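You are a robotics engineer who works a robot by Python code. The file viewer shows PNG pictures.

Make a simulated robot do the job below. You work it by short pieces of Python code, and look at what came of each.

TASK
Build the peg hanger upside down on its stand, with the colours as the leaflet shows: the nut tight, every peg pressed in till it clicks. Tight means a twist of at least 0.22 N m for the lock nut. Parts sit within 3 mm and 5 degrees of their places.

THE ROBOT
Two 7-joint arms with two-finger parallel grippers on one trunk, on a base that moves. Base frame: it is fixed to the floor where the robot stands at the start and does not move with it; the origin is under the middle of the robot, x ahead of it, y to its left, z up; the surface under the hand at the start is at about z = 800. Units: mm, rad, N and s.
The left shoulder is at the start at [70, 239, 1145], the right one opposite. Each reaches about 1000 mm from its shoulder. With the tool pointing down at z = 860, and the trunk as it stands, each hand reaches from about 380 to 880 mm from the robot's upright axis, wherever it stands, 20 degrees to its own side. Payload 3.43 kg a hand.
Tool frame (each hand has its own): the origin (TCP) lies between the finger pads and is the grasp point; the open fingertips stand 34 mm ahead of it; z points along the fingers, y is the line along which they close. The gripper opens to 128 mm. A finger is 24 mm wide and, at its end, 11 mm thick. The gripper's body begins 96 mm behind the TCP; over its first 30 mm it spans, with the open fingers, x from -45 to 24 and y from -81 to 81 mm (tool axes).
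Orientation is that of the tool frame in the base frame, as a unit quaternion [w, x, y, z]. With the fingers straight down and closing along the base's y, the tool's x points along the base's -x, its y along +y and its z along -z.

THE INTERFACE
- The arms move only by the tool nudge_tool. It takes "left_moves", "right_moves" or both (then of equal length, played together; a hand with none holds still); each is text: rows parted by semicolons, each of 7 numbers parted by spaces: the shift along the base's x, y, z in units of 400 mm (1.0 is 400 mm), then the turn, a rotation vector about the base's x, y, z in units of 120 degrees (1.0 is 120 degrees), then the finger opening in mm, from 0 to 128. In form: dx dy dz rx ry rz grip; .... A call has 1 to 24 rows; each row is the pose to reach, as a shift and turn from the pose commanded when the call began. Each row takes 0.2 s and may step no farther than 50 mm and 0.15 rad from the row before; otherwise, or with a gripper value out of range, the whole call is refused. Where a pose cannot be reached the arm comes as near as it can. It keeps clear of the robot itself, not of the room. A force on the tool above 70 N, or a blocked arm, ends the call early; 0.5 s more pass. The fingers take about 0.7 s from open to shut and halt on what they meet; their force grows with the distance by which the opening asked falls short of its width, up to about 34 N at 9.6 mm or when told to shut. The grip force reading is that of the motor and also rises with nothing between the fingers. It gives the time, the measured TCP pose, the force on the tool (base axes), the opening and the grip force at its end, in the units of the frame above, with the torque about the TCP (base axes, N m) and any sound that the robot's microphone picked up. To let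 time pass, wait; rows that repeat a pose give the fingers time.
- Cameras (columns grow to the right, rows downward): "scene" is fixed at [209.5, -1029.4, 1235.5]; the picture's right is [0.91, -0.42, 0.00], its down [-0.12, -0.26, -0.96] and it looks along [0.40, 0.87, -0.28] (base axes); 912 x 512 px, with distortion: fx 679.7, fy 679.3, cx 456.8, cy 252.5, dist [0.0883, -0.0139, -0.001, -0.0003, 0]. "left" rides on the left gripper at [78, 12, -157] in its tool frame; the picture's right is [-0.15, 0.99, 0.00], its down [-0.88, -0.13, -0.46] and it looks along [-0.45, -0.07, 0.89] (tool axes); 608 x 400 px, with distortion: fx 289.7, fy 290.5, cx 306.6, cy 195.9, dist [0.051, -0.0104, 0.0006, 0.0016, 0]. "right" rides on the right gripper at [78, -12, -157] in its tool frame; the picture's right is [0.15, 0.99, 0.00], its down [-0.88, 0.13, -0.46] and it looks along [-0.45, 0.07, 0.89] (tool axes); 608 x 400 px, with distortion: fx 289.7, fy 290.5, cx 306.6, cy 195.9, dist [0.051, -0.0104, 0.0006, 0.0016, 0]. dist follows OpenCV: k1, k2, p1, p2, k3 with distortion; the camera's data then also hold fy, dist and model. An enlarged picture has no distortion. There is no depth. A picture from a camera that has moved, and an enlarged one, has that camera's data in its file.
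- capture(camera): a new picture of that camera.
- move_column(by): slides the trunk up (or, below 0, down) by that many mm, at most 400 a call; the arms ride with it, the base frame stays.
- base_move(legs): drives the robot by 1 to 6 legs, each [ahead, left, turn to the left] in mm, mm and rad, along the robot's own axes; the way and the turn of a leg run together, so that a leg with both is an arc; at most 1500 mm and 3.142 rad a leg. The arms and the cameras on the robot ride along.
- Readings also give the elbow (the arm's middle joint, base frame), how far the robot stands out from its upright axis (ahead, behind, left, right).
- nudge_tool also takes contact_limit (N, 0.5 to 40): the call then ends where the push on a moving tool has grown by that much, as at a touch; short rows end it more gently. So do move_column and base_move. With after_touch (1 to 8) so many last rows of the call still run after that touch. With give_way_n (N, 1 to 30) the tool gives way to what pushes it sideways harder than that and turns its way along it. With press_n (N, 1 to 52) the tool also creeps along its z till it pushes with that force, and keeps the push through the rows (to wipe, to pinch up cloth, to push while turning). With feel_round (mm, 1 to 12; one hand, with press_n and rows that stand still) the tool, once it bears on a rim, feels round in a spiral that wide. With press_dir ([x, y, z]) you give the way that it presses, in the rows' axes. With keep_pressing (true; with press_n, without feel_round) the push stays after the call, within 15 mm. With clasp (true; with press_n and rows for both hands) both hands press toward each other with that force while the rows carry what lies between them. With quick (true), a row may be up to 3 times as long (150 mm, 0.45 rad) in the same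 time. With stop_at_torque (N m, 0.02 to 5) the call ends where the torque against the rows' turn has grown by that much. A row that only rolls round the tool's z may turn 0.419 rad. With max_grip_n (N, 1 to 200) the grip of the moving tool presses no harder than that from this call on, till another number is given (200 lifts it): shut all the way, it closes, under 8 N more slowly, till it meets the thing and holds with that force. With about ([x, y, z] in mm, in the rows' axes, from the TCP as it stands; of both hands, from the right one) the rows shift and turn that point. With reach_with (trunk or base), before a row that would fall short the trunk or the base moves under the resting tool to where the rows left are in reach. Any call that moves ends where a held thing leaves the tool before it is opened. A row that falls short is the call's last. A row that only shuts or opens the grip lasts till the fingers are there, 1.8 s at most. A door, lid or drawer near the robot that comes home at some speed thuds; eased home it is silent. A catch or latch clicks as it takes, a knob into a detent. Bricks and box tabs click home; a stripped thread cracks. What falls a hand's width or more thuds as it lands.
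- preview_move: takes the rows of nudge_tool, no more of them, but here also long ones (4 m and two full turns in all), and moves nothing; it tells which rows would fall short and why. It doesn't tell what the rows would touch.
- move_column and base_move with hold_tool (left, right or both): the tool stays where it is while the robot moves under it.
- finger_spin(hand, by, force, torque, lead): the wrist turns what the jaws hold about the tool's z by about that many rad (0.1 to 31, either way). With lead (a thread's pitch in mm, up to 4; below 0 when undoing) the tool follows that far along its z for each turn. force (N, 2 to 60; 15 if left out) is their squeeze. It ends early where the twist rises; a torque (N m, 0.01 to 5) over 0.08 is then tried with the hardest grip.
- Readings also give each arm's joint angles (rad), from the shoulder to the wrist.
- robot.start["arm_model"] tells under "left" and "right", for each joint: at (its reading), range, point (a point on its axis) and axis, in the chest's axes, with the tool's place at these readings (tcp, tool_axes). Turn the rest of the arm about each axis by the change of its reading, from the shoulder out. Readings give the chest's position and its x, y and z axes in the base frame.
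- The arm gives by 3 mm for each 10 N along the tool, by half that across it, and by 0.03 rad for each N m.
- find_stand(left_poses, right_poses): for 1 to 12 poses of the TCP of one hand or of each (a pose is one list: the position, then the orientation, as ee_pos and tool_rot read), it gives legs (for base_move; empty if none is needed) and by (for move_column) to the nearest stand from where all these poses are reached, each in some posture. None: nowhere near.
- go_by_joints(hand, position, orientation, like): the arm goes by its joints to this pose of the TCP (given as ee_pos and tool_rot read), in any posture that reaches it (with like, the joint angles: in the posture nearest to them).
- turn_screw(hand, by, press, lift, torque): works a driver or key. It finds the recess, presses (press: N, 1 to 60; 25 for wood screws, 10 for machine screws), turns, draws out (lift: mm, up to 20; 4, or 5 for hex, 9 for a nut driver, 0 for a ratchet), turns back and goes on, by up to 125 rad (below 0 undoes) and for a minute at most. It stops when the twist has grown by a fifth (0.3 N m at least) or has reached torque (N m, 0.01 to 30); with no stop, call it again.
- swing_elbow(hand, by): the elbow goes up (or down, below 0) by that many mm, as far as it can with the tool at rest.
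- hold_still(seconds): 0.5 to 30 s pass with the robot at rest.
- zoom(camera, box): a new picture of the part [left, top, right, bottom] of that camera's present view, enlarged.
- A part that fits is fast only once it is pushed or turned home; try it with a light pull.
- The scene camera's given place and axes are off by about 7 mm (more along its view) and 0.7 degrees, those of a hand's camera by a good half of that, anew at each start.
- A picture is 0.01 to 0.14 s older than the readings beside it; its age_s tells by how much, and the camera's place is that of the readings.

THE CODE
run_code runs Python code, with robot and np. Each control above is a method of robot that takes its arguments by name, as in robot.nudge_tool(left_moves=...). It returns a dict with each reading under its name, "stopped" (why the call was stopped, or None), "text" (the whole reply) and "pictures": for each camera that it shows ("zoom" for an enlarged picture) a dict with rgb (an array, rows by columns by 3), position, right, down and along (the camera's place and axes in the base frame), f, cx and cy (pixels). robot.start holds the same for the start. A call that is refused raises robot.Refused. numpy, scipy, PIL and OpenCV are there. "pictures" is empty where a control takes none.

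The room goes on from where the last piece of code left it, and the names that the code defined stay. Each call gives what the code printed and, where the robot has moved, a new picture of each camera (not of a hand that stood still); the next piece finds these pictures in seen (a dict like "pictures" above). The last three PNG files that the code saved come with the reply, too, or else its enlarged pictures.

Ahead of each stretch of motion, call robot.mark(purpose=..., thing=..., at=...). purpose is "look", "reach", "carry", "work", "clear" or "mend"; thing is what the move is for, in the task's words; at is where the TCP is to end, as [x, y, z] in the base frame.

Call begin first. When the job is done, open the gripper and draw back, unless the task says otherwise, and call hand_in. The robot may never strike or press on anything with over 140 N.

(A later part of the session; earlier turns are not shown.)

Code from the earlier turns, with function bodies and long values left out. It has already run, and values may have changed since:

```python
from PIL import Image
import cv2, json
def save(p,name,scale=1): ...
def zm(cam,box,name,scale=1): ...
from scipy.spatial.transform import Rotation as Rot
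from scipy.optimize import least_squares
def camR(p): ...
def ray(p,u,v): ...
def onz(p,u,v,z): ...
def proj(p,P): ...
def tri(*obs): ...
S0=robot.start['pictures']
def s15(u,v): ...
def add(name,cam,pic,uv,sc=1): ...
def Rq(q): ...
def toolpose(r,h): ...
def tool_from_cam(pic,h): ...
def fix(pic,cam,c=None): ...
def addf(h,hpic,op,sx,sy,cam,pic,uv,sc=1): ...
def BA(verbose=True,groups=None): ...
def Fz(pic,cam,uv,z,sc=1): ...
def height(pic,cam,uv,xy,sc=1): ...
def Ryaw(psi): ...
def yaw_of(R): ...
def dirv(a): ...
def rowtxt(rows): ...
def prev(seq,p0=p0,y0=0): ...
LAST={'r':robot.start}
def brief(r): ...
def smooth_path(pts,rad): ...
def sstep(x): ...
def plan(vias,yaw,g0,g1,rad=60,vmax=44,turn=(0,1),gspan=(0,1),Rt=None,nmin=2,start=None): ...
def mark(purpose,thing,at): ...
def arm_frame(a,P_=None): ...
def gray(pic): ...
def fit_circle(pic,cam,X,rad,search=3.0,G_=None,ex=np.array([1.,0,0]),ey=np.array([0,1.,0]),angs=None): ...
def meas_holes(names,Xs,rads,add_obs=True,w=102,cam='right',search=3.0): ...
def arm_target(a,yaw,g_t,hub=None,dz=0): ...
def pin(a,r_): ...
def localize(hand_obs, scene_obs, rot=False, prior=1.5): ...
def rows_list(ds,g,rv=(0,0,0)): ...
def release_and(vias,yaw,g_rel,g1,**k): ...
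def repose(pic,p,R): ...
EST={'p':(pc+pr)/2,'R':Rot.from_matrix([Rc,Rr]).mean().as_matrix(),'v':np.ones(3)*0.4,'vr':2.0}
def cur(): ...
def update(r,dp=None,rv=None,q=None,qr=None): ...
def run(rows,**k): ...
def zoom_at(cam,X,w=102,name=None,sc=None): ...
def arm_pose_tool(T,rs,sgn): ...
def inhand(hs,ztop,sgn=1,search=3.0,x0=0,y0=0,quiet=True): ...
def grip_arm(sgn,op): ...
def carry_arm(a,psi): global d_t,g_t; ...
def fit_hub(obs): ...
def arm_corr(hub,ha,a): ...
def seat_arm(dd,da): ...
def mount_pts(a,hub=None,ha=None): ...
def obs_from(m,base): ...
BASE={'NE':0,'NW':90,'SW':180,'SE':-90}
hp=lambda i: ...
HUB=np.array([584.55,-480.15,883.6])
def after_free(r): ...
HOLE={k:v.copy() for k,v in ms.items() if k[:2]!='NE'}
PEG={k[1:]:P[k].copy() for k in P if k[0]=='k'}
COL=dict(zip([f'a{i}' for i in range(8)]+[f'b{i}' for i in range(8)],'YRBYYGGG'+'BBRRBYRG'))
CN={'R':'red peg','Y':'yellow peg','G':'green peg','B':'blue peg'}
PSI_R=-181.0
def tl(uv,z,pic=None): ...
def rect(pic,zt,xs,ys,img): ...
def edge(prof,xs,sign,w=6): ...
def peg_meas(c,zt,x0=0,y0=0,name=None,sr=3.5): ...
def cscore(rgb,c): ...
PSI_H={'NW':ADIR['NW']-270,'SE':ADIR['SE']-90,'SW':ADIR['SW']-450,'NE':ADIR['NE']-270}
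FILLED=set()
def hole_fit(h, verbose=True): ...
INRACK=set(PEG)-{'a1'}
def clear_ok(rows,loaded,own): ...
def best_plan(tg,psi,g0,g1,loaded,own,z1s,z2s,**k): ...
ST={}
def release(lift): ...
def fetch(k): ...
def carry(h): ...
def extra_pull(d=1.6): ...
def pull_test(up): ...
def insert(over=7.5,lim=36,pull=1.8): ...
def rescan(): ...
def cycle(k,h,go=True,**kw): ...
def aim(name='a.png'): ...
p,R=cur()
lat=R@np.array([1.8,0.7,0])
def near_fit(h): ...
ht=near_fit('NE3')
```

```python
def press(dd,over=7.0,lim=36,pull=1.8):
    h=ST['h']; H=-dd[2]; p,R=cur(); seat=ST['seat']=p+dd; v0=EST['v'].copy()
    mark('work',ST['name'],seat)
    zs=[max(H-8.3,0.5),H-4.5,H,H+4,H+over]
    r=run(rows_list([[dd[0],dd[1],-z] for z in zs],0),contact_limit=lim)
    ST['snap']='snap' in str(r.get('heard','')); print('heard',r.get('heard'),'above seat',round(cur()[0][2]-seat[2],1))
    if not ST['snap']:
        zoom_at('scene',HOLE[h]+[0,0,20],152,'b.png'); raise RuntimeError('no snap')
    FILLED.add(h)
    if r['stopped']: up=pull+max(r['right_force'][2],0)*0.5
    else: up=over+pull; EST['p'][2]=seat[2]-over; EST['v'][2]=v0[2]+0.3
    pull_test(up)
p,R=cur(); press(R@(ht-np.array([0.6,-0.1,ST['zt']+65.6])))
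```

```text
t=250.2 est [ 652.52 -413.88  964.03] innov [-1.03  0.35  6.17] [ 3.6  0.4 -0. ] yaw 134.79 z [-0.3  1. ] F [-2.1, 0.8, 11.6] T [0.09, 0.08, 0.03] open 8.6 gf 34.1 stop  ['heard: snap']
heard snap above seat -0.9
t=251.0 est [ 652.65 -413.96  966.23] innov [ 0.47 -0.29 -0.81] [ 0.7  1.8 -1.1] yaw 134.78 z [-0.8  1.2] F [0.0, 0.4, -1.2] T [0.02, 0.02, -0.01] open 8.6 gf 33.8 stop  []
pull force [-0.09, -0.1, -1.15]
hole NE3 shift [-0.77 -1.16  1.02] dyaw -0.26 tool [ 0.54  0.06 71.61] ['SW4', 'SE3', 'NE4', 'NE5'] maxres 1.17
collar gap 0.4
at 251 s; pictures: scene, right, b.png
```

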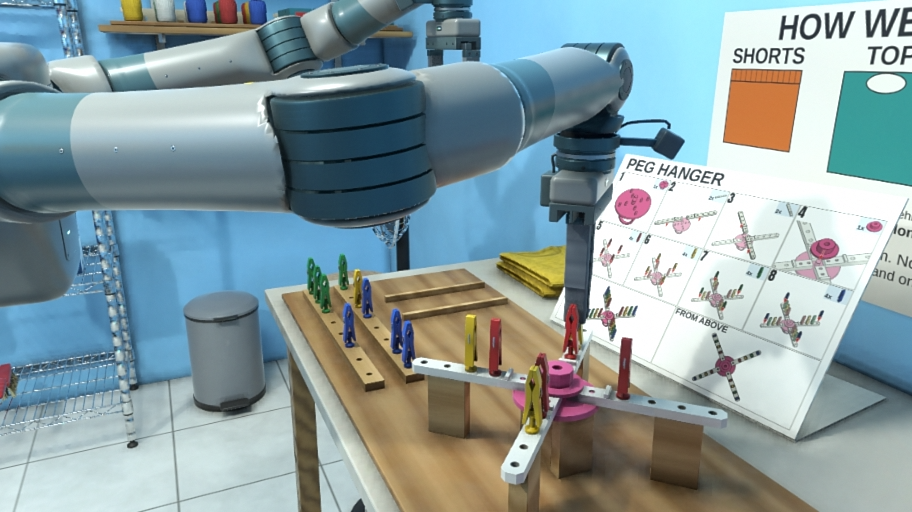

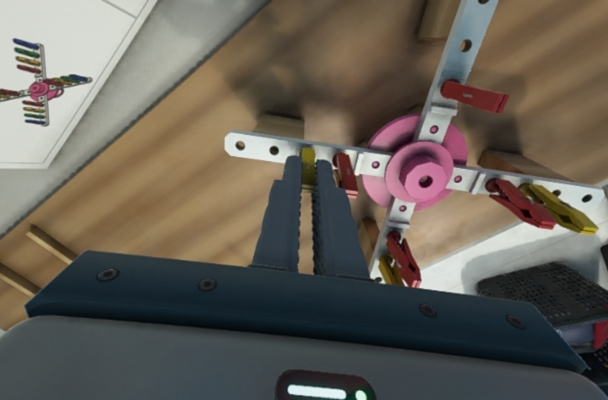

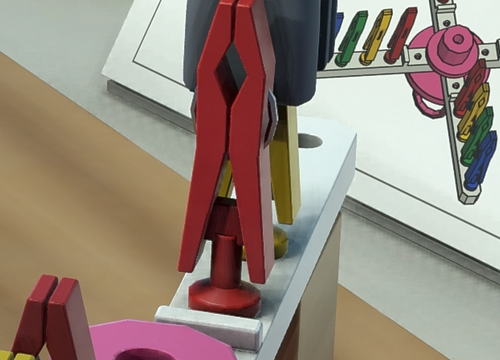

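```python
def approach(gap=2.8):
    assert ST['ok']; dd=ST['dd']; H=-dd[2]-7.3-gap; p,R=cur(); ST['stem']=R.T@(p+R@ST['ht']-ST['seat'])
    mark('carry',ST['name'],ST['seat'])
    run(rows_list([[dd[0]*.7,dd[1]*.7,-H*.35],[dd[0],dd[1],-H*.8],[dd[0],dd[1],-H]],0))
def finish():
    p,R=cur(); ht=near_fit(ST['h']); dd=R@(ht-ST['stem']); print('last move',dd); assert np.linalg.norm(dd[:2])<3 and 7<-dd[2]<14
    press(dd)
def cycle(k,h,go=True):
    release(ST['lift']); fetch(k); rescan(); carry(h); aim()
    if go: approach(); finish()
cycle('b5','SE3')
```

```text
t=251.7 est [ 652.95 -413.88  965.21] innov [1.17 0.33 1.21] [1.1 3.6 0.1] yaw 134.78 z [-1.7  1.5] F [0.7, -0.7, -0.2] T [0.02, 0.01, -0.02] open 17.3 gf 0.1 stop  []
t=255.9 est [513.56  -3.8  930.15] innov [ 0.26  0.42 -0.08] [2.3 1.3 1.9] yaw 179.06 z [-0.7  1.3] F [0.0, -0.1, 0.6] T [0.03, -0.01, 0.0] open 25.6 gf 0.0 stop  []
peg Y: tip [ 0.77 -2.87 40.15] foot [ 0.2  -2.75 98.95] widths 9.9 10.0 q [0.6 0.7 0.2 0.8 0.4 1. ]
t=257.6 est [513.28  -1.11 895.63] innov [-0.98 -0.14  0.3 ] [0.9 3.2 1.4] yaw 179.03 z [-1.4  0.4] F [0.0, -0.4, -0.5] T [-0.01, -0.01, -0.01] open 9.0 gf 33.9 stop  []
rescan [-0.03  0.03] -0.34 res {'SW4': [-0.4, 0.4], 'SW5': [-0.6, 0.6]} 7
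t=263.0 est [ 652.09 -550.12  990.35] innov [ 2.21 -1.03  0.21] [ 1.  -2.3 -1.9] yaw -135.89 z [1.4 0.6] F [-0.4, 0.4, 0.3] T [0.0, -0.02, 0.0] open 9.0 gf 33.9 stop  []
peg Y: tip [3.07 0.1  5.63] foot [ 2.44 -0.04 64.43] widths 7.8 9.7 q [0.3 1.  0.4 0.9 0.6 0.4]
hole SE3 shift [ 0.76 -0.9   0.74] dyaw 0.24 tool [-0.74 -0.23 96.01] ['NW4', 'SE4', 'SE5'] maxres 0.05
move [ -2.05  -1.82 -24.79]
t=264.0 est [ 650.04 -552.18  975.51] innov [ 0.01 -0.58 -0.37] [ 0.1  1.2 -0.8] yaw -135.91 z [0.9 0.7] F [-0.3, 0.7, 0.1] T [0.03, 0.01, 0.02] open 9.0 gf 33.7 stop  []
hole SE3 shift [ 0.74 -0.56  0.77] dyaw 0.22 tool [ 2.44 -0.51 81.14] ['NW4', 'SE4', 'SE5'] maxres 0.05
from neighbours [[ 2.57 -0.49 81.14]
 [ 2.68 -0.51 81.14]]
last move [ 0.11  0.65 -9.91]
t=265.3 est [ 649.91 -551.35  965.27] innov [-0.72  0.53  6.73] [-4.3 -4.  -3.2] yaw -135.97 z [ 2.3 -0.8] F [-1.3, -2.6, 10.9] T [-0.16, 0.0, -0.04] open 9.0 gf 33.4 stop  ['heard: snap']
heard snap above seat -0.3
t=266.3 est [ 649.75 -551.4   966.5 ] innov [-0.55 -0.19 -1.61] [0.  0.9 0.3] yaw -135.97 z [ 2.  -0.8] F [0.8, 0.1, -2.3] T [-0.05, -0.06, 0.0] open 9.0 gf 33.6 stop  []
pull force [0.12, -0.53, -1.17]
hole SE3 shift [ 0.48 -1.16  0.67] dyaw 0.16 tool [ 1.53  0.38 72.24] ['SE4', 'SE5'] maxres 0.11
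collar gap 1.01
at 266 s; pictures: scene, right, a.png, b.png
```

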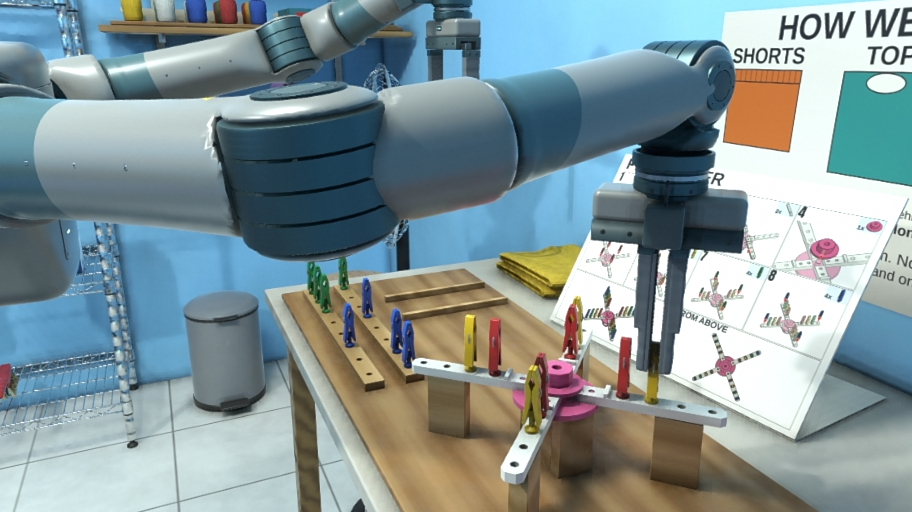

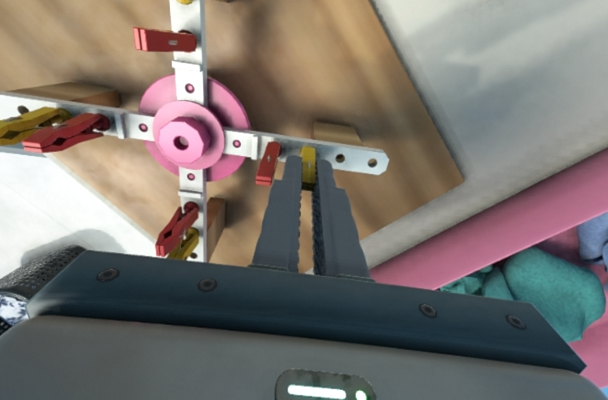

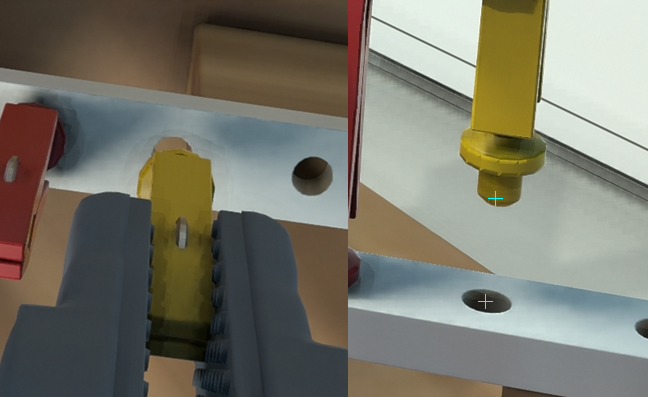

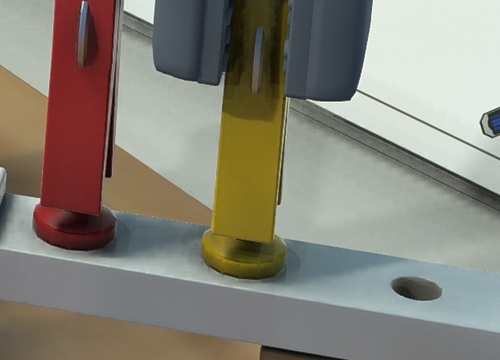

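```python
for k_,dy in dict(a5=1.5,a6=2,a7=2.2,b7=3.2,b4=2.2,b0=.8,b1=1.0,a2=.7).items(): PEG[k_][1]+=dy
def marks():
    M={k_:(X,4.0) for k_,X in HOLE.items() if k_ not in FILLED}
    for a in BASE: M[a+'1']=(HOLE[a+'2']+(HOLE[a+'2']-HOLE[a+'5'])*31/84,3.45)
    return M
def hole_fit(h,verbose=True):
    p,R=cur(); F0=fix(repose(S0['right'],p,R),'right'); C=F0['position']; obs=[]; M=marks()
    for k_,(X,rad) in M.items():
        u,v=proj(F0,X)[0]
        if not(25<u<583 and 14<v<235): continue
        z=zoom_at('right',X); angs=None
        if k_==h: angs=np.arange(-112.5,113,7.5)
        Y,r_,e,sc=fit_circle(z,'right',X,rad,3.5,ex=np.r_[R[:2,0],0],ey=np.r_[R[:2,1],0],angs=angs)
        if sc>35 and e<0.09 and abs(r_-rad)<0.2: obs.append((k_,Y))
    ST['obs']={k_:R.T@(Y-C) for k_,Y in obs}
    if not obs: print('no marks seen'); return R.T@(HOLE[h]-p),0,0
    X=np.array([M[k_][0] for k_,_ in obs]); D=np.array([Y-C for _,Y in obs]); D/=np.linalg.norm(D,axis=1)[:,None]
    w=np.array([3 if k_==h else 2 if k_[:2]==h[:2] else 1 for k_,_ in obs])[:,None]
    def mod(x,X): return HOLE[h]+(X-HOLE[h])@Rot.from_rotvec([x[4],x[5],x[3]]).as_matrix().T+x[:3]
    def res(x):
        Q=mod(x,X)-C; return np.r_[(w*(Q-(Q*D).sum(1)[:,None]*D)).ravel()/0.3,(x[:3]-[0,0,.5])/[3,3,1.0],x[3]/0.02,x[4:]/0.003]
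    s=least_squares(res,np.zeros(6),loss='soft_l1'); Hh=HOLE[h]+s.x[:3]
    for k_,Y in obs:
        if k_==h: Hh2=C+(Y-C)*(Hh[2]-C[2])/(Y[2]-C[2]); print('direct-fit',(Hh2-Hh)[:2],end=' '); Hh=Hh2
    e=np.linalg.norm(s.fun[:-6].reshape(-1,3),axis=1)*0.3/w[:,0]
    t=R.T@(Hh-p); print('hole',h,'shift',s.x[:3],'dyaw',np.degrees(s.x[3]).round(2),'tool',t,[k_ for k_,_ in obs],'maxres',e.max().round(2))
    return t,np.degrees(s.x[3]),len(obs)
def rescan():
    got={}; M=marks()
    for k_,(X,rad) in M.items():
        z=zoom_at('scene',X,152); Y,r_,e,sc=fit_circle(z,'scene',X,rad,3.5)
        if sc>45 and e<0.1 and abs(r_-rad)<0.15: got[k_]=Y
    if len(set(k_[:2] for k_ in got))<2: print('rescan: too few',list(got)); return
    ks=list(got); A=np.array([M[k_][0] for k_ in ks]); B=np.array([got[k_] for k_ in ks])
    f=lambda x,A:HUB+(A-HUB)@Rot.from_rotvec([0,0,x[2]]).as_matrix().T+[x[0],x[1],0]
    s=least_squares(lambda x:(f(x,A)-B).ravel(),np.zeros(3),loss='soft_l1',f_scale=.3); E=(B-f(s.x,A))[:,:2]
    for k_ in HOLE: HOLE[k_]=f(s.x,HOLE[k_])
    for a in PSI_H: PSI_H[a]+=np.degrees(s.x[2])
    print('rescan',s.x[:2],np.degrees(s.x[2]).round(2),'res',{k_:e.round(1).tolist() for k_,e in zip(ks,E) if np.linalg.norm(e)>0.4},len(ks))
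release(ST['lift']); fetch('a5'); Image.open('a.png').save('c.png'); rescan(); carry('NW4'); aim()
```

```text
t=267.0 est [ 649.36 -551.26  965.28] innov [-1.49  0.54  0.73] [1.9 1.2 0.7] yaw -135.96 z [ 1.7 -0.3] F [0.2, 0.6, -0.7] T [0.02, 0.02, 0.03] open 16.7 gf 0.1 stop  []
t=271.9 est [458.63  -1.6  930.16] innov [-0.42 -1.16 -0.07] [-1.5 -1.5  2.9] yaw 179.09 z [ 0.9 -0.9] F [-0.6, -0.1, -0.2] T [0.0, -0.02, 0.01] open 26.2 gf 0.0 stop  []
peg G: tip [ 1.38 -2.32 40.16] foot [ 0.32 -2.12 98.96] widths 9.8 9.3 q [0.8 0.7 0.9 0.8 1.  0.8]
t=273.5 est [458.46   0.81 895.87] innov [-1.01  0.53  0.87] [-1.6 -1.   3.9] yaw 179.09 z [ 0.4 -0.7] F [-0.3, -0.4, -0.1] T [-0.05, 0.01, 0.01] open 8.8 gf 34.1 stop  []
rescan [0.03 0.27] 0.11 res {'SW4': [-0.5, 0.5], 'SW5': [-0.6, 0.8]} 8
t=277.4 est [ 499.89 -391.71  991.05] innov [ 1.53 -1.05  0.97] [2.7 5.9 0.7] yaw -135.28 z [-3.5  1.6] F [-0.5, 0.0, -0.4] T [0.0, -0.03, -0.01] open 8.8 gf 34.0 stop  []
peg G: tip [2.18 0.13 5.87] foot [ 1.11 -0.03 64.67] widths 7.7 9.5 q [1.  1.  0.8 1.  0.8 0.8]
direct-fit [-0.02 -0.01] hole NW4 shift [ 0.16 -0.59  1.13] dyaw 0.19 tool [-0.4  -0.21 96.32] ['NW4', 'NW5', 'NE1', 'NW1', 'SW1', 'SE1'] maxres 0.29
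move [ -0.96  -0.67 -24.85]
at 277 s; pictures: scene, right, c.png, a.png
```

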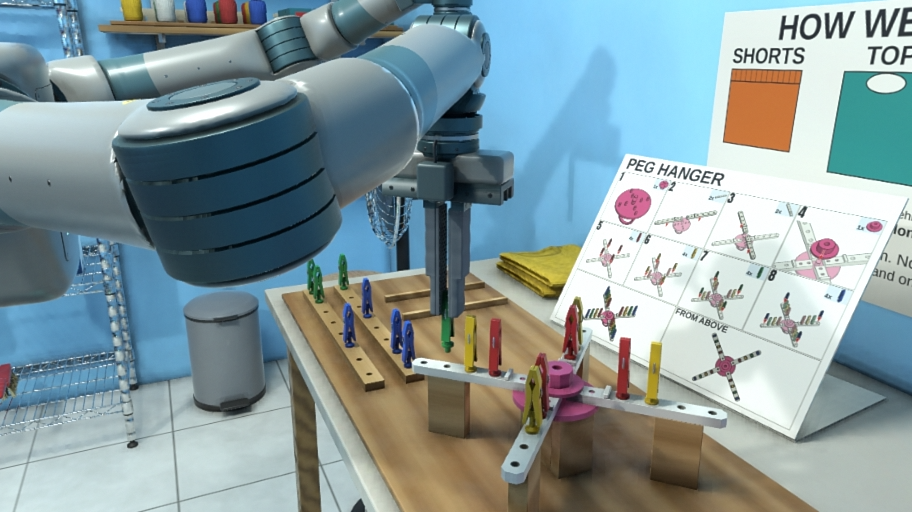

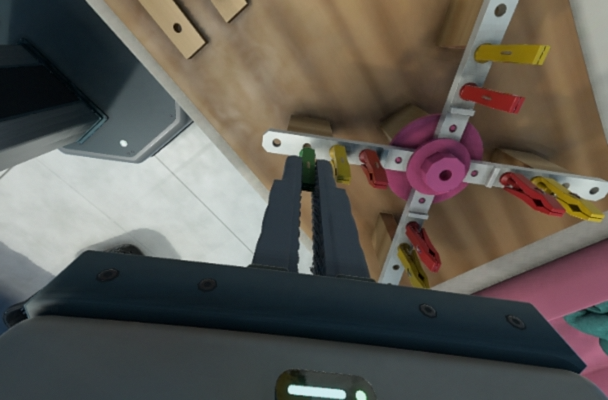

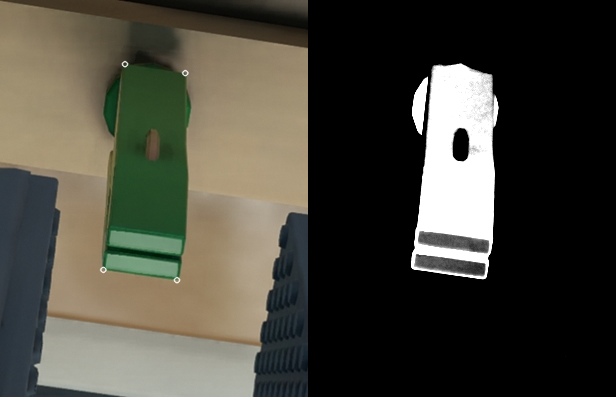

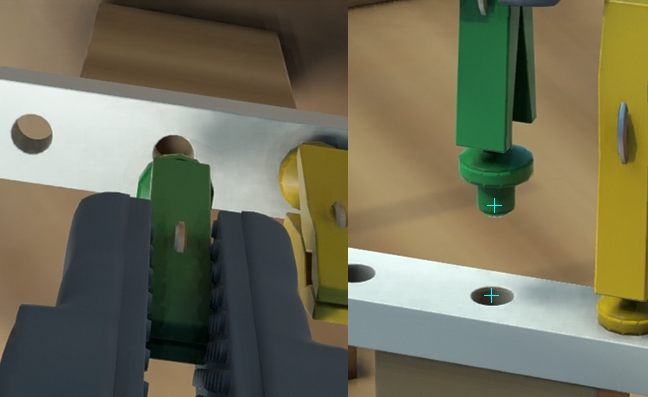

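```python
approach(); finish(); assert ST['gap']<1.5
Image.open('b.png').save('c.png')
cycle('a6','SW4')
```

```text
t=278.4 est [ 499.17 -392.15  976.33] innov [0.59 0.54 0.06] [-0.8  2.2  0.2] yaw -135.27 z [-4.4  1.3] F [0.4, 0.0, 0.0] T [-0.02, 0.01, 0.06] open 8.8 gf 33.8 stop  []
hole NW4 shift [ 0.29 -0.87  1.09] dyaw 0.19 tool [ 0.39  0.26 81.64] ['NW5', 'NE1', 'NW1', 'SW1', 'SE1'] maxres 0.26
from neighbours [[ 0.34  0.23 81.64]]
last move [ -0.08  -0.49 -10.17]
t=279.7 est [ 498.72 -392.48  966.19] innov [-1.08  0.48  7.09] [ 0.5 -4.   0.3] yaw -135.27 z [-3.   1.5] F [-0.9, -1.0, 18.1] T [-0.09, 0.01, 0.0] open 8.8 gf 34.1 stop  ['heard: snap']
heard snap above seat 0.0
t=280.6 est [ 498.56 -392.35  967.1 ] innov [-0.55  0.42 -1.55] [ 0.6 -0.5  0.1] yaw -135.27 z [-2.9  1.6] F [1.6, -1.2, -1.2] T [-0.12, -0.07, -0.06] open 8.8 gf 34.0 stop  []
pull force [1.2, -2.04, 0.12]
hole NW4 shift [-0.05 -0.6   1.51] dyaw 0.1 tool [ 0.8   0.01 71.98] ['NW5', 'NE1', 'NW1', 'SW1', 'SE1'] maxres 0.19
collar gap 0.51
t=281.3 est [ 498.5  -392.21  966.07] innov [-0.22  0.54  1.25] [ 0.4 -0.4  1.1] yaw -135.25 z [-2.8  1.7] F [0.8, -0.1, 0.0] T [-0.01, 0.02, -0.02] open 16.8 gf 0.1 stop  []
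t=285.5 est [459.09  47.57 929.48] innov [-0.42  1.43 -1.23] [-0.4  1.3 -1.6] yaw 178.95 z [-0.7 -0.2] F [0.7, 0.6, -0.2] T [0.04, 0.01, 0.0] open 25.9 gf 0.0 stop  []
peg G: tip [ 2.18  0.66 39.48] foot [ 1.65  0.91 98.28] widths 9.8 9.4 q [0.7 1.  0.9 0.8 0.9 0.7]
t=287.1 est [460.55  46.63 895.84] innov [-0.19 -0.23  0.79] [ 4.3  2.3 -3. ] yaw 178.93 z [-1.   1.8] F [-0.5, 2.1, 0.2] T [0.18, -0.01, -0.03] open 8.8 gf 33.6 stop  []
rescan [0.03 0.15] -0.17 res {'SW4': [-0.4, 0.3], 'SW5': [-0.5, 0.5], 'NW1': [0.0, -0.4]} 7
t=292.6 est [ 496.09 -565.33  991.54] innov [ 0.4  -0.12  1.85] [-3.4 -2.7 -0.4] yaw 134.41 z [ 1.6 -2.1] F [0.6, -0.4, 0.3] T [0.0, 0.0, 0.02] open 8.8 gf 33.7 stop  []
peg G: tip [2.41 0.39 5.84] foot [-0.2   0.02 64.64] widths 7.8 9.5 q [1.  1.  0.4 0.5 0.6 0.6]
direct-fit [-0.02 -0.  ] hole SW4 shift [-1.12 -0.86  0.81] dyaw -0.39 tool [-0.65  1.51 97.14] ['SW4', 'SW5', 'NE1', 'NW1', 'SW1', 'SE1'] maxres 0.39
move [ -1.14  -1.14 -25.7 ]
t=293.5 est [ 495.03 -566.27  975.52] innov [ 0.21  0.47 -1.04] [-2.7 -1.4  0.8] yaw 134.43 z [ 2.2 -3.2] F [0.9, 0.5, -0.3] T [-0.02, -0.02, 0.02] open 8.8 gf 34.1 stop  []
hole SW4 shift [-0.24 -0.53  0.53] dyaw -0.33 tool [-0.25 -0.8  81.39] ['SW5', 'NE1', 'NW1', 'SW1', 'SE1'] maxres 0.39
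from neighbours [[-0.51 -0.76 81.39]]
last move [ 0.56  0.37 -9.95]
t=295.0 est [ 495.69 -566.    964.87] innov [ 0.28 -0.29  6.36] [-5.3 -2.8  0.8] yaw 134.44 z [ 3.1 -5. ] F [-0.8, -2.5, 14.7] T [-0.21, 0.06, 0.0] open 8.8 gf 34.3 stop  ['heard: snap']
heard snap above seat -0.7
t=295.8 est [ 495.66 -565.77  966.64] innov [-0.09  0.79 -1.31] [-0.5  3.1  0.2] yaw 134.45 z [ 2.2 -5.1] F [-1.4, -0.9, -1.3] T [-0.06, 0.08, -0.01] open 8.8 gf 33.6 stop  []
pull force [-1.39, -1.53, -1.48]
hole SW4 shift [-0.35 -0.62  1.96] dyaw -0.29 tool [-0.39  0.05 71.08] ['SW5', 'NE1', 'NW1', 'SW1', 'SE1'] maxres 0.45
collar gap -0.36
at 296 s; pictures: scene, right, c.png, a.png, b.png
```

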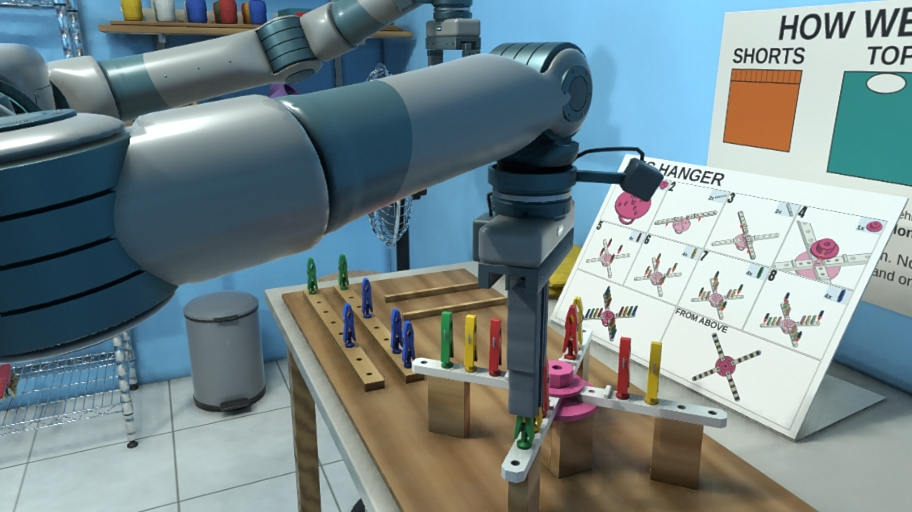

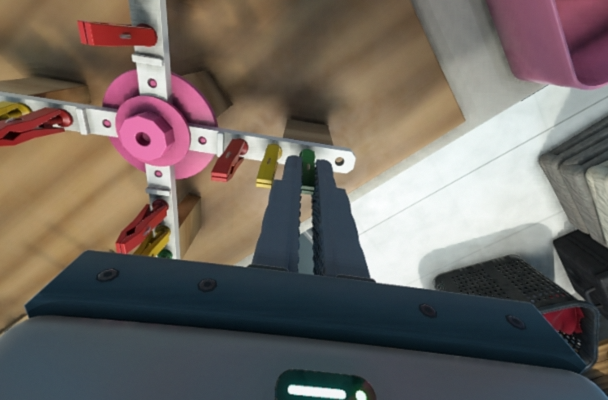

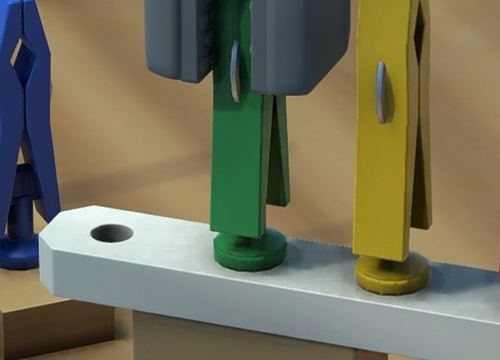

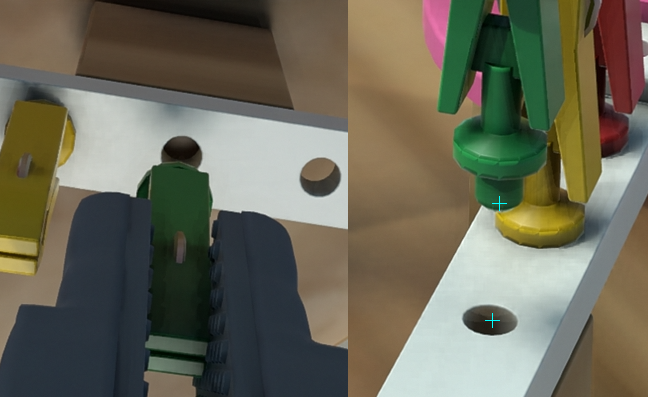

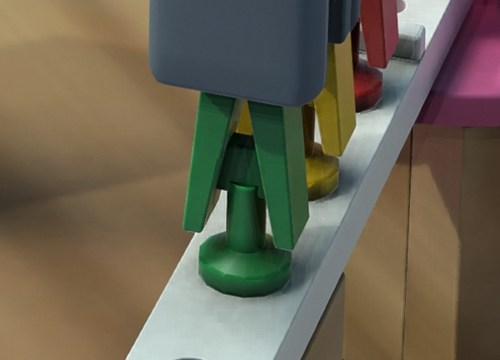

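```python
cycle('a7','NE4')
```

```text
t=296.7 est [ 495.6  -565.85  964.89] innov [-0.23 -0.32 -0.66] [-0.1  2.3  1.1] yaw 134.46 z [ 1.6 -5.1] F [-0.6, 0.3, -0.3] T [-0.02, 0.0, 0.01] open 17.1 gf 0.1 stop  []
t=302.0 est [460.8   92.91 931.32] innov [ 0.53 -2.8   1.91] [0.4 1.2 1.3] yaw 179.04 z [-0.7  0.2] F [0.2, 0.5, -0.4] T [0.0, 0.04, 0.01] open 25.7 gf 0.1 stop  []
peg G: tip [ 0.77 -4.29 41.32] foot [ -0.28  -4.24 100.12] widths 9.8 9.4 q [0.8 0.7 0.9 0.8 1.  0.7]
Traceback (most recent call last):
  File "code68", line 2, in <module>
    cycle('a7','NE4')
    ~~~~~^^^^^^^^^^^^
  File "code65", line 10, in cycle
    release(ST['lift']); fetch(k); rescan(); carry(h); aim()
                         ~~~~~^^^
  File "code53", line 29, in fetch
    assert abs(x)<3.4 and abs(y)<3.4,'far off'
           ^^^^^^^^^^^^^^^^^^^^^^^^^
AssertionError: far off
at 302 s; pictures: scene, right, a.png
```

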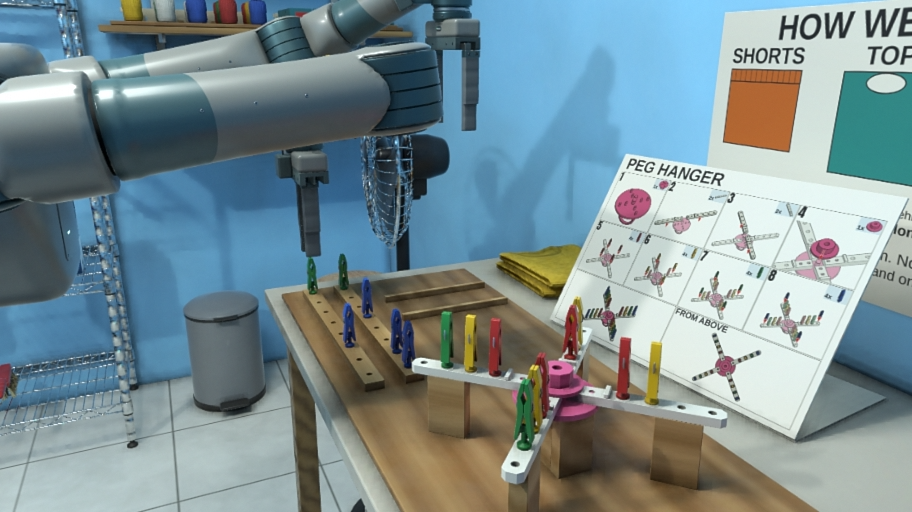

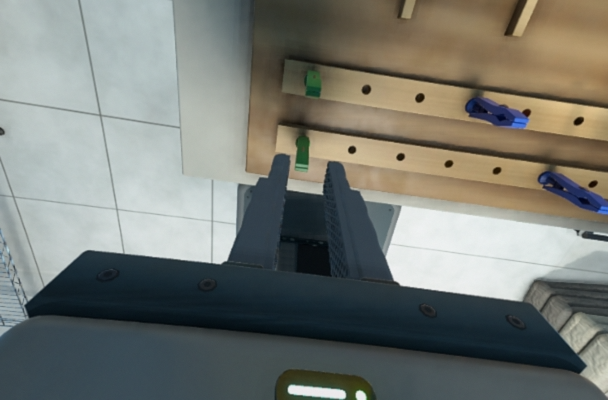

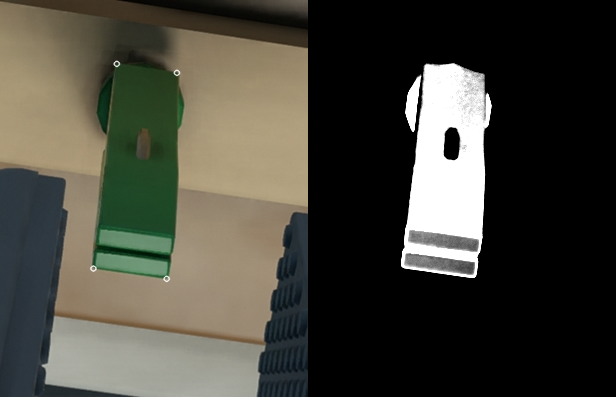

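```python
def grasp(k,x,y):
    p,R=cur(); G=p+R@np.array([x,y,0]); G[2]=895.5; mark('reach',ST['name'],G)
    rows=plan([G],PSI_R,26,26,vmax=16); rows+=[(rows[-1][0],rows[-1][1],0)]
    r=run(rows); assert 7.5<r['right_opening']<10.5,'grip width'
    ST['zt']=cur()[0][2]-890.0; INRACK.discard(k)
def fetch(k):
    c=COL[k]; ST.update(k=k,c=c,name=CN[c]); tg=PEG[k]+[0,0,40]
    mark('reach',CN[c],PEG[k]+[0,0,5.5])
    run(best_plan(tg,PSI_R,17,26,False,{k},range(1045,1090,10),range(985,1060,10),rad=45,turn=(0.15,0.8),gspan=(.2,.6)))
    p,R=cur(); t0=R.T@(PEG[k]-p); tip,foot,q=peg_meas(c,p[2]-890.0,t0[0],t0[1],name='a.png',sr=4.5)
    assert q[1]>0.4 and min(q[4:])>0.3,'peg not seen well'
    x=foot[0]-0.1; y=foot[1] if min(q[2:4])<0.4 else (tip[1]+2*foot[1])/3
    assert abs(x)<5 and abs(y)<5,'far off'
    grasp(k,x-0.3*t0[0],y-0.3*t0[1])
grasp('a7',-0.3,-3.6); rescan(); carry('NE4'); aim(); approach(); finish()
```

```text
t=303.7 est [460.14  96.83 895.34] innov [-1.    0.75 -0.37] [-0.7  3.6  2.1] yaw 179.05 z [-1.5 -0.3] F [0.1, -1.3, -0.4] T [-0.02, -0.01, -0.01] open 9.0 gf 34.2 stop  []
rescan [ 0.26 -0.06] 0.16 res {'SW5': [-0.7, 0.7]} 5
t=307.9 est [ 674.05 -393.59  988.67] innov [-0.29 -0.52 -2.13] [ 3.  -1.4 -2.4] yaw 134.61 z [0.9 1.8] F [-1.0, 0.7, 0.9] T [-0.03, 0.02, 0.0] open 9.0 gf 33.8 stop  []
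peg G: tip [ 1.57 -0.12  5.34] foot [ 1.31  0.05 64.14] widths 9.2 9.6 q [0.3 1.  0.  0.7 0.6 0.5]
hole NE4 shift [-1.14 -0.38  0.08] dyaw 0.15 tool [-0.56  0.91 94.99] ['NE5', 'NE1', 'NW1', 'SW1', 'SE1'] maxres 0.38
move [ -1.74   0.38 -24.05]
t=309.8 est [ 672.49 -392.51  975.35] innov [0.44 1.71 1.53] [ 0.3 -0.8 -1.6] yaw 134.57 z [1.2 1.9] F [0.8, -0.8, 0.3] T [0.02, 0.0, 0.01] open 9.0 gf 34.2 stop  []
hole NE4 shift [-1.48 -1.89 -0.8 ] dyaw 0.1 tool [ 2.11  1.86 82.54] ['NE5', 'NE1', 'NW1', 'SW1', 'SE1'] maxres 0.32
from neighbours [[ 2.06  1.93 82.54]]
last move [ -0.62  -2.22 -11.6 ]
t=311.3 est [ 672.04 -394.31  964.22] innov [0.51 1.21 7.53] [ 0.6 -9.9 -0.9] yaw 134.55 z [4.6 2.1] F [0.3, -0.7, 15.3] T [-0.03, 0.0, 0.0] open 9.0 gf 33.8 stop  ['heard: snap']
heard snap above seat 0.5
t=312.2 est [ 671.65 -394.38  965.65] innov [-1.32 -0.22  0.19] [1.8 2.3 0.5] yaw 134.56 z [3.9 2.6] F [0.1, 0.0, -1.2] T [0.04, -0.06, 0.03] open 9.0 gf 34.3 stop  []
pull force [0.27, 0.72, -0.44]
hole NE4 shift [-1.84 -1.39  0.17] dyaw 0.54 tool [ 0.65  0.02 71.88] ['NE5', 'NE1', 'NW1', 'SW1', 'SE1'] maxres 0.29
collar gap 0.94
at 312 s; pictures: scene, right, a.png, b.png
```

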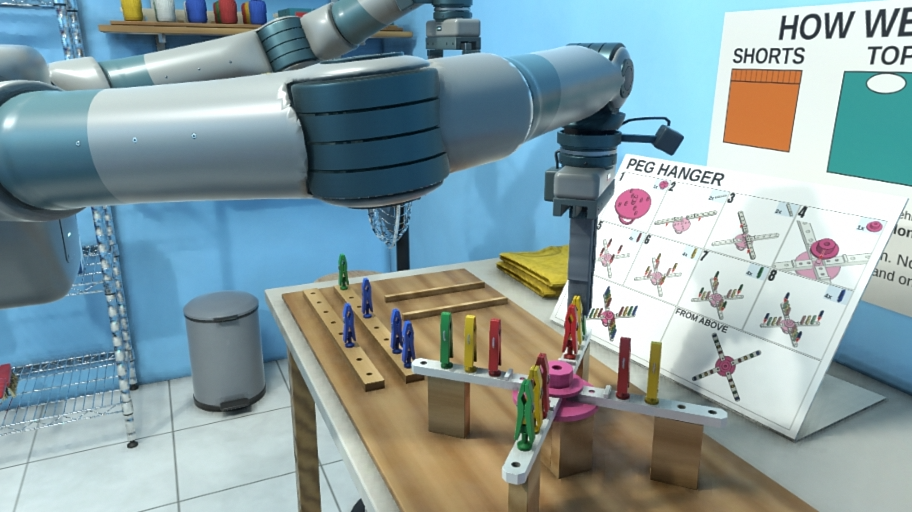

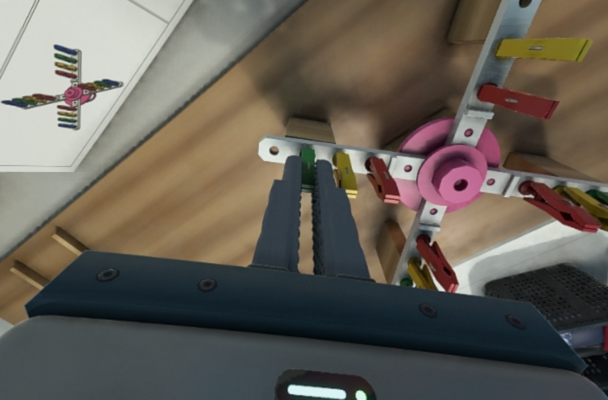

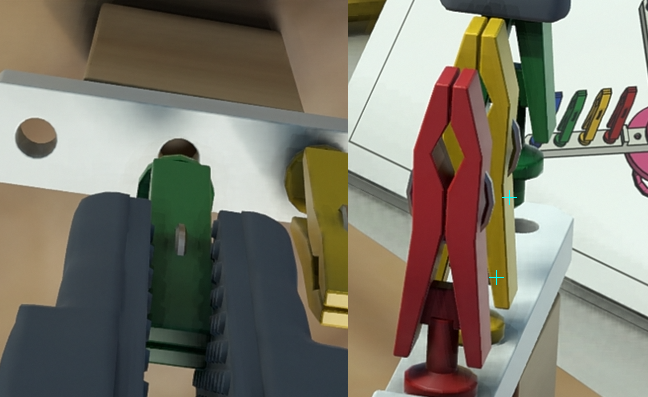

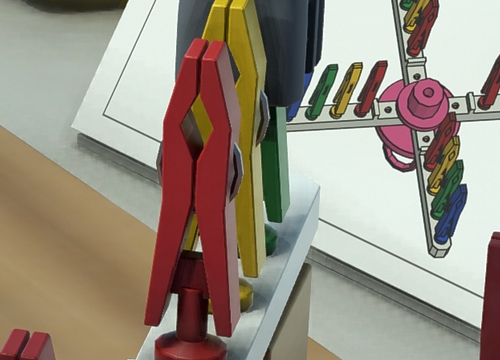

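```python
PEG['b7'][1]+=1.5
def cam_tool():
    p,R=cur(); return R.T@(fix(repose(S0['right'],p,R),'right')['position']-p)
def remember():
    p,R=cur(); C=cam_tool(); up=R.T@np.array([0,0,1.]); ht=ST['ht']
    ST['ref']={k_:C+d*((ht-C)@up)/(d@up) for k_,d in ST['obs'].items() if k_[2]=='1'}; ST['ref_ht']=ht.copy()
def track():
    h=ST['h']; FILLED.add(h); ht,_,_=hole_fit(h); FILLED.discard(h); C=cam_tool()
    ks=[k_ for k_ in ST['ref'] if k_ in ST['obs']]; X=np.array([ST['ref'][k_] for k_ in ks]); D=np.array([ST['obs'][k_] for k_ in ks]); D/=np.linalg.norm(D,axis=1)[:,None]
    h0=ST['ref_ht']; mod=lambda x,X:(X-h0)@Rot.from_rotvec(x[3:]).as_matrix().T+h0+x[:3]
    def res(x):
        Q=mod(x,X)-C; return np.r_[(Q-(Q*D).sum(1)[:,None]*D).ravel()/0.04,x[3:]/0.0015,(x[:3]-(ht-h0))/2]
    s=least_squares(res,np.r_[ht-h0,0,0,0]); t=h0+s.x[:3]; print('tracked',t,ks,'rot',(s.x[3:]*1e3).round(1),'res',(np.abs(s.fun[:-6]).max()*.04).round(2)); return t,len(ks)
cycle('b7','SE4',go=False); remember(); approach(); track(); finish()
```

```text
t=312.8 est [ 671.57 -394.39  964.29] innov [-0.31 -0.06  0.36] [ 1.2  2.1 -0.4] yaw 134.55 z [3.4 2.9] F [0.6, -0.7, 0.1] T [0.0, -0.01, -0.04] open 16.9 gf 0.1 stop  []
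t=317.4 est [514.8   97.18 929.57] innov [-0.52  2.07 -1.08] [-6.7 -1.8 -3.2] yaw 178.89 z [ 1.  -3.8] F [0.2, 0.1, -0.2] T [-0.02, 0.01, -0.02] open 26.0 gf 0.0 stop  []
peg G: tip [ 1.81  2.45 39.57] foot [ 1.21  2.21 98.37] widths 9.9 9.5 q [0.7 1.  0.9 0.7 1.  0.8]
t=319.1 est [516.84  94.44 895.79] innov [ 2.47 -1.74  0.68] [4.9 2.3 4.3] yaw 179.10 z [-1.   2.1] F [0.3, -0.3, 1.0] T [-0.02, -0.01, 0.02] open 8.9 gf 34.3 stop  []
rescan [-0.34 -0.56] 0.26 res {'SW5': [-0.7, 0.8]} 6
t=324.9 est [ 671.32 -568.94  989.61] innov [ 0.9   0.34 -1.31] [-2.9  0.2  1.4] yaw -135.41 z [-0.1 -1.7] F [0.6, 0.7, 0.7] T [-0.01, 0.01, -0.02] open 8.9 gf 34.2 stop  []
peg G: tip [-0.95  0.47  5.79] foot [-1.37 -0.06 64.59] widths 7.3 9.5 q [0.9 1.  0.7 1.  0.5 0.5]
direct-fit [ 0.02 -0.01] hole SE4 shift [ 1.12 -0.31  1.29] dyaw 0.19 tool [ 0.18  0.69 94.73] ['SE4', 'SE5', 'NE1', 'NW1', 'SW1', 'SE1'] maxres 0.41
move [  1.94   0.77 -23.34]
t=326.0 est [ 672.88 -568.45  976.76] innov [-0.95 -0.68  0.94] [-0.7  0.8  0.5] yaw -135.40 z [-0.5 -2. ] F [0.2, -1.0, 0.3] T [-0.01, 0.01, -0.05] open 8.9 gf 33.3 stop  []
hole SE4 shift [ 0.51 -0.52  1.12] dyaw 0.19 tool [-1.83 -0.34 82.04] ['SE5', 'NE1', 'NW1', 'SW1', 'SE1'] maxres 0.41
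tracked [-1.89 -0.34 82.13] ['NE1', 'NW1', 'SW1', 'SE1'] rot [-0.3  0.2  0.5] res 0.01
hole SE4 shift [ 0.51 -0.52  1.12] dyaw 0.19 tool [-1.83 -0.34 82.04] ['SE5', 'NE1', 'NW1', 'SW1', 'SE1'] maxres 0.41
from neighbours [[-1.76 -0.3  82.04]]
last move [ -0.14   0.12 -10.65]
t=327.4 est [ 672.87 -568.46  965.14] innov [ 0.4  -0.41  6.09] [ 0.9 -2.2  0.3] yaw -135.39 z [ 0.3 -1.7] F [-0.6, -0.7, 9.7] T [-0.05, 0.09, -0.03] open 8.9 gf 33.8 stop  ['heard: snap']
heard snap above seat -1.0
t=328.3 est [ 673.24 -568.33  967.52] innov [ 1.25  0.44 -0.72] [-0.9  1.1  0.7] yaw -135.38 z [-0. -2.] F [-0.8, 0.3, -1.0] T [-0.02, 0.02, 0.0] open 8.9 gf 34.0 stop  []
pull force [-0.38, 0.15, -1.59]
hole SE4 shift [ 1.16 -0.51  2.42] dyaw 0.18 tool [-1.74 -0.06 71.5 ] ['SE5', 'NE1', 'NW1', 'SW1', 'SE1'] maxres 0.37
collar gap 0.1
at 328 s; pictures: scene, right, a.png, b.png
```

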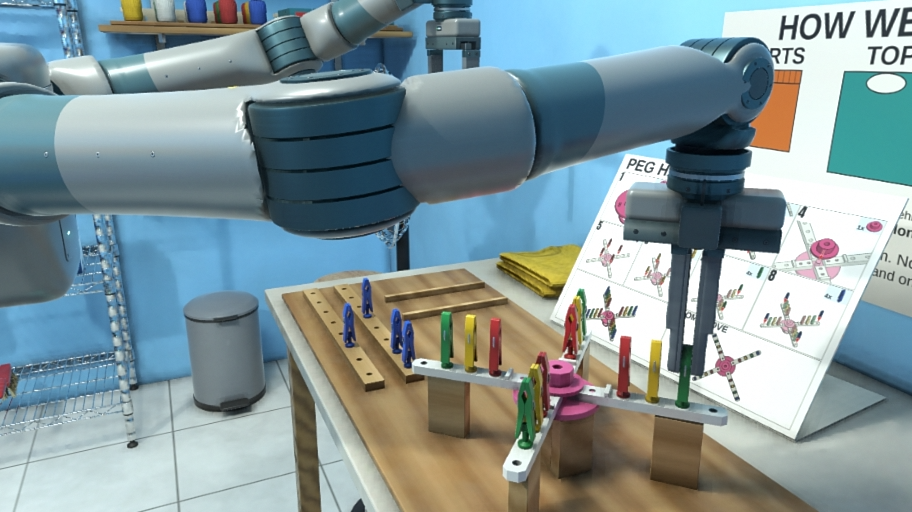

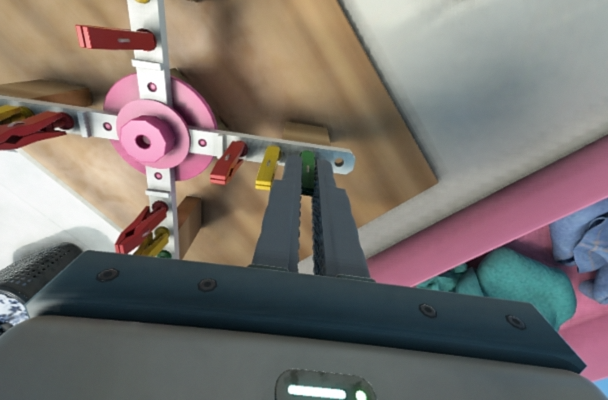

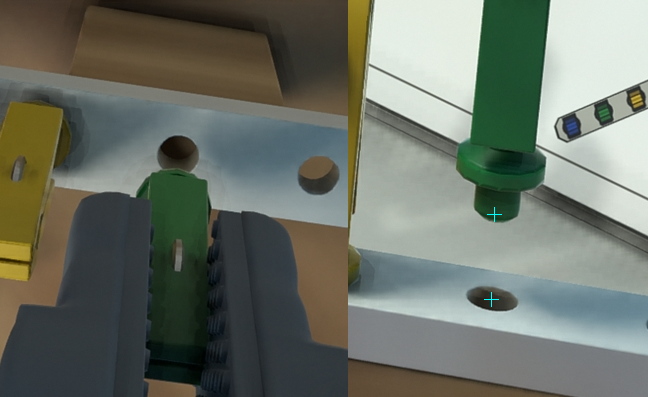

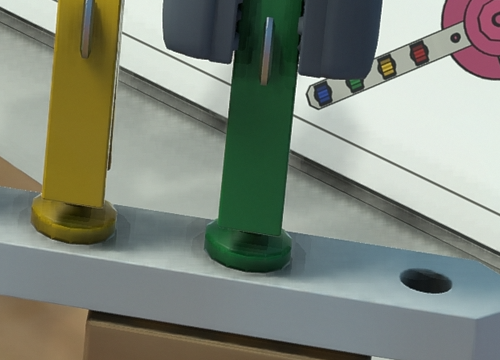

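```python
cycle('b1','NW5',go=False); remember(); approach(); ht,n=track()
p,R=cur(); dd=R@(ht-ST['stem']); print('last move',dd)
```

```text
t=328.9 est [ 673.22 -568.27  966.14] innov [-0.08  0.26  0.32] [ 1.5  0.4 -0.8] yaw -135.39 z [-0.1 -1.6] F [0.3, 0.4, -0.6] T [-0.03, -0.02, 0.02] open 16.8 gf 0.1 stop  []
t=333.1 est [ 509.47 -193.55  930.26] innov [-0.53 -0.6   0.1 ] [-1.6  3.7 -1.5] yaw 178.95 z [-2.1 -0.9] F [0.3, -0.5, -0.4] T [-0.01, -0.01, 0.01] open 25.8 gf 0.2 stop  []
peg B: tip [ 2.23 -0.67 40.26] foot [ 1.9  -0.47 99.06] widths 9.9 9.5 q [0.7 1.  0.9 0.8 0.9 0.8]
t=334.7 est [ 510.7  -193.31  896.  ] innov [-1.09 -0.36  1.16] [ 4.3 -7.   0.6] yaw 179.01 z [3.  1.8] F [0.4, -0.1, 0.0] T [-0.02, -0.03, 0.0] open 8.9 gf 34.2 stop  []
rescan [0.19 0.12] 0.1 res {'SW5': [-0.7, 0.8]} 5
t=338.0 est [ 479.29 -371.95  990.91] innov [0.93 0.56 0.58] [-1.5  0.4 -3.4] yaw -135.05 z [-0.2 -0.8] F [0.1, 0.2, 0.3] T [-0.04, -0.01, 0.04] open 8.9 gf 33.4 stop  []
peg B: tip [1.46 0.43 6.  ] foot [ 0.53  0.02 64.8 ] widths 7.5 9.6 q [1.  1.  1.  0.9 0.6 0.6]
hole NW5 shift [-0.94 -1.38  0.45] dyaw 0.35 tool [-2.14  0.13 96.86] ['NE1', 'NW1', 'SW1', 'SE1'] maxres 0.23
move [ -1.45  -1.79 -25.26]
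t=339.0 est [ 477.94 -373.84  975.95] innov [ 0.26 -0.26  0.51] [-0.1  1.3 -2.2] yaw -135.10 z [-0.7 -0.8] F [-1.1, -0.2, -0.5] T [-0.03, 0.02, 0.02] open 8.9 gf 34.0 stop  []
hole NW5 shift [-0.5  -0.89  0.5 ] dyaw 0.39 tool [ 0.83 -0.25 81.85] ['NE1', 'NW1', 'SW1', 'SE1'] maxres 0.2
tracked [ 0.95 -0.35 81.59] ['NE1', 'NW1', 'SW1', 'SE1'] rot [ 0.3 -0.2 -1.1] res 0.02
last move [ 0.39  0.75 -9.99]
at 339 s; pictures: scene, right, a.png
```

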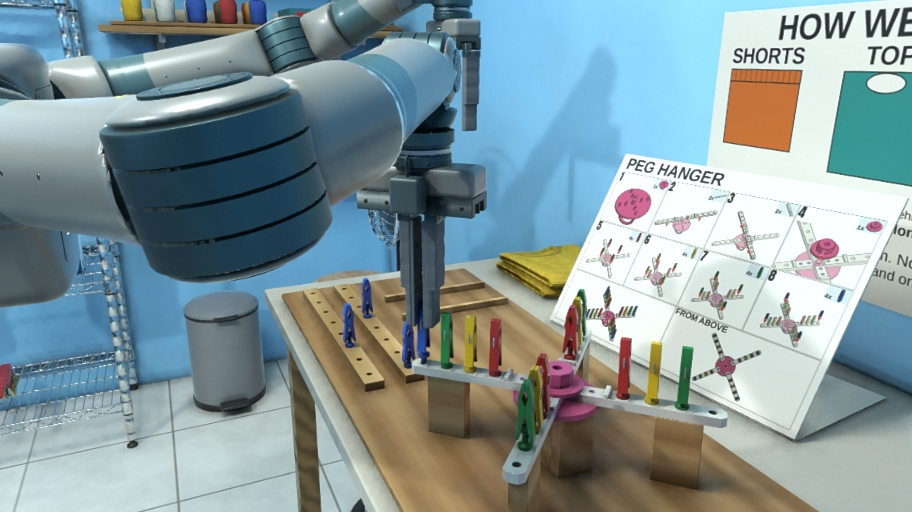

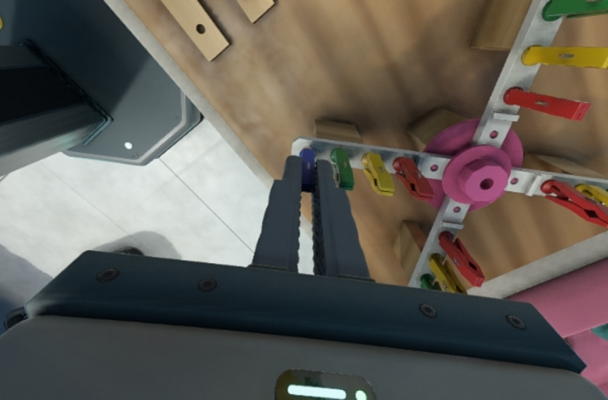

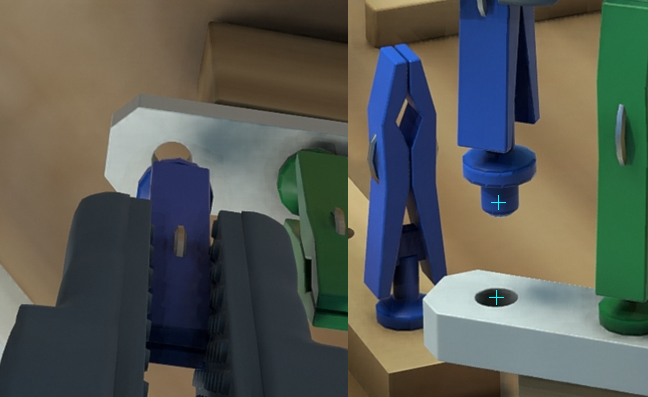

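```python
def edge_check(ht,name='a.png'):
    p,R=cur(); z=zoom_at('right',p+R@(ht+[5,0,0]),102); G_=gray(z); h=ST['h']
    s=np.sign((R.T@(HOLE[h[:2]+'5']-HOLE[h[:2]+'2']))[1])
    xs=np.arange(-2.5,2.5,.05); prof=rect(z,ht[2],ht[0]+10+xs,ht[1]+np.arange(-6,8,.25)*s,G_).mean(1)
    e1=edge(prof,xs,-1); e2=edge(prof,xs,1)
    prof2=rect(z,ht[2],ht[0]+np.arange(2,5,.25),ht[1]+s*(13+xs),G_).mean(0); e3=edge(prof2,xs,-1)
    print('near edge off (dark side)',np.round(e1,2),'(bright side)',np.round(e2,2),'tip off outward',np.round(e3,2),'s',s)
    im=np.ascontiguousarray(z['rgb']).copy(); th=np.radians(np.arange(0,360,15))
    pts=[ht+[4*np.cos(a),4*np.sin(a),0] for a in th]+[ht+[10,y,0] for y in range(-12,13,3)]+[ht+[x,s*13,0] for x in range(-4,6,2)]
    for u in proj(fix(z,'right'),p+np.array(pts)@R.T): cv2.circle(im,tuple(int(round(v*16)) for v in u),12,(255,0,0),-1,cv2.LINE_AA,4)
    save(im[60:330,130:480],name,2); return e1,e3,s
edge_check(ht);
```

```text
near edge off (dark side) [ 0.12 42.39] (bright side) [-0.63  5.28] tip off outward [ 0.25 71.91] s -1.0
at 339 s; pictures: a.png
```

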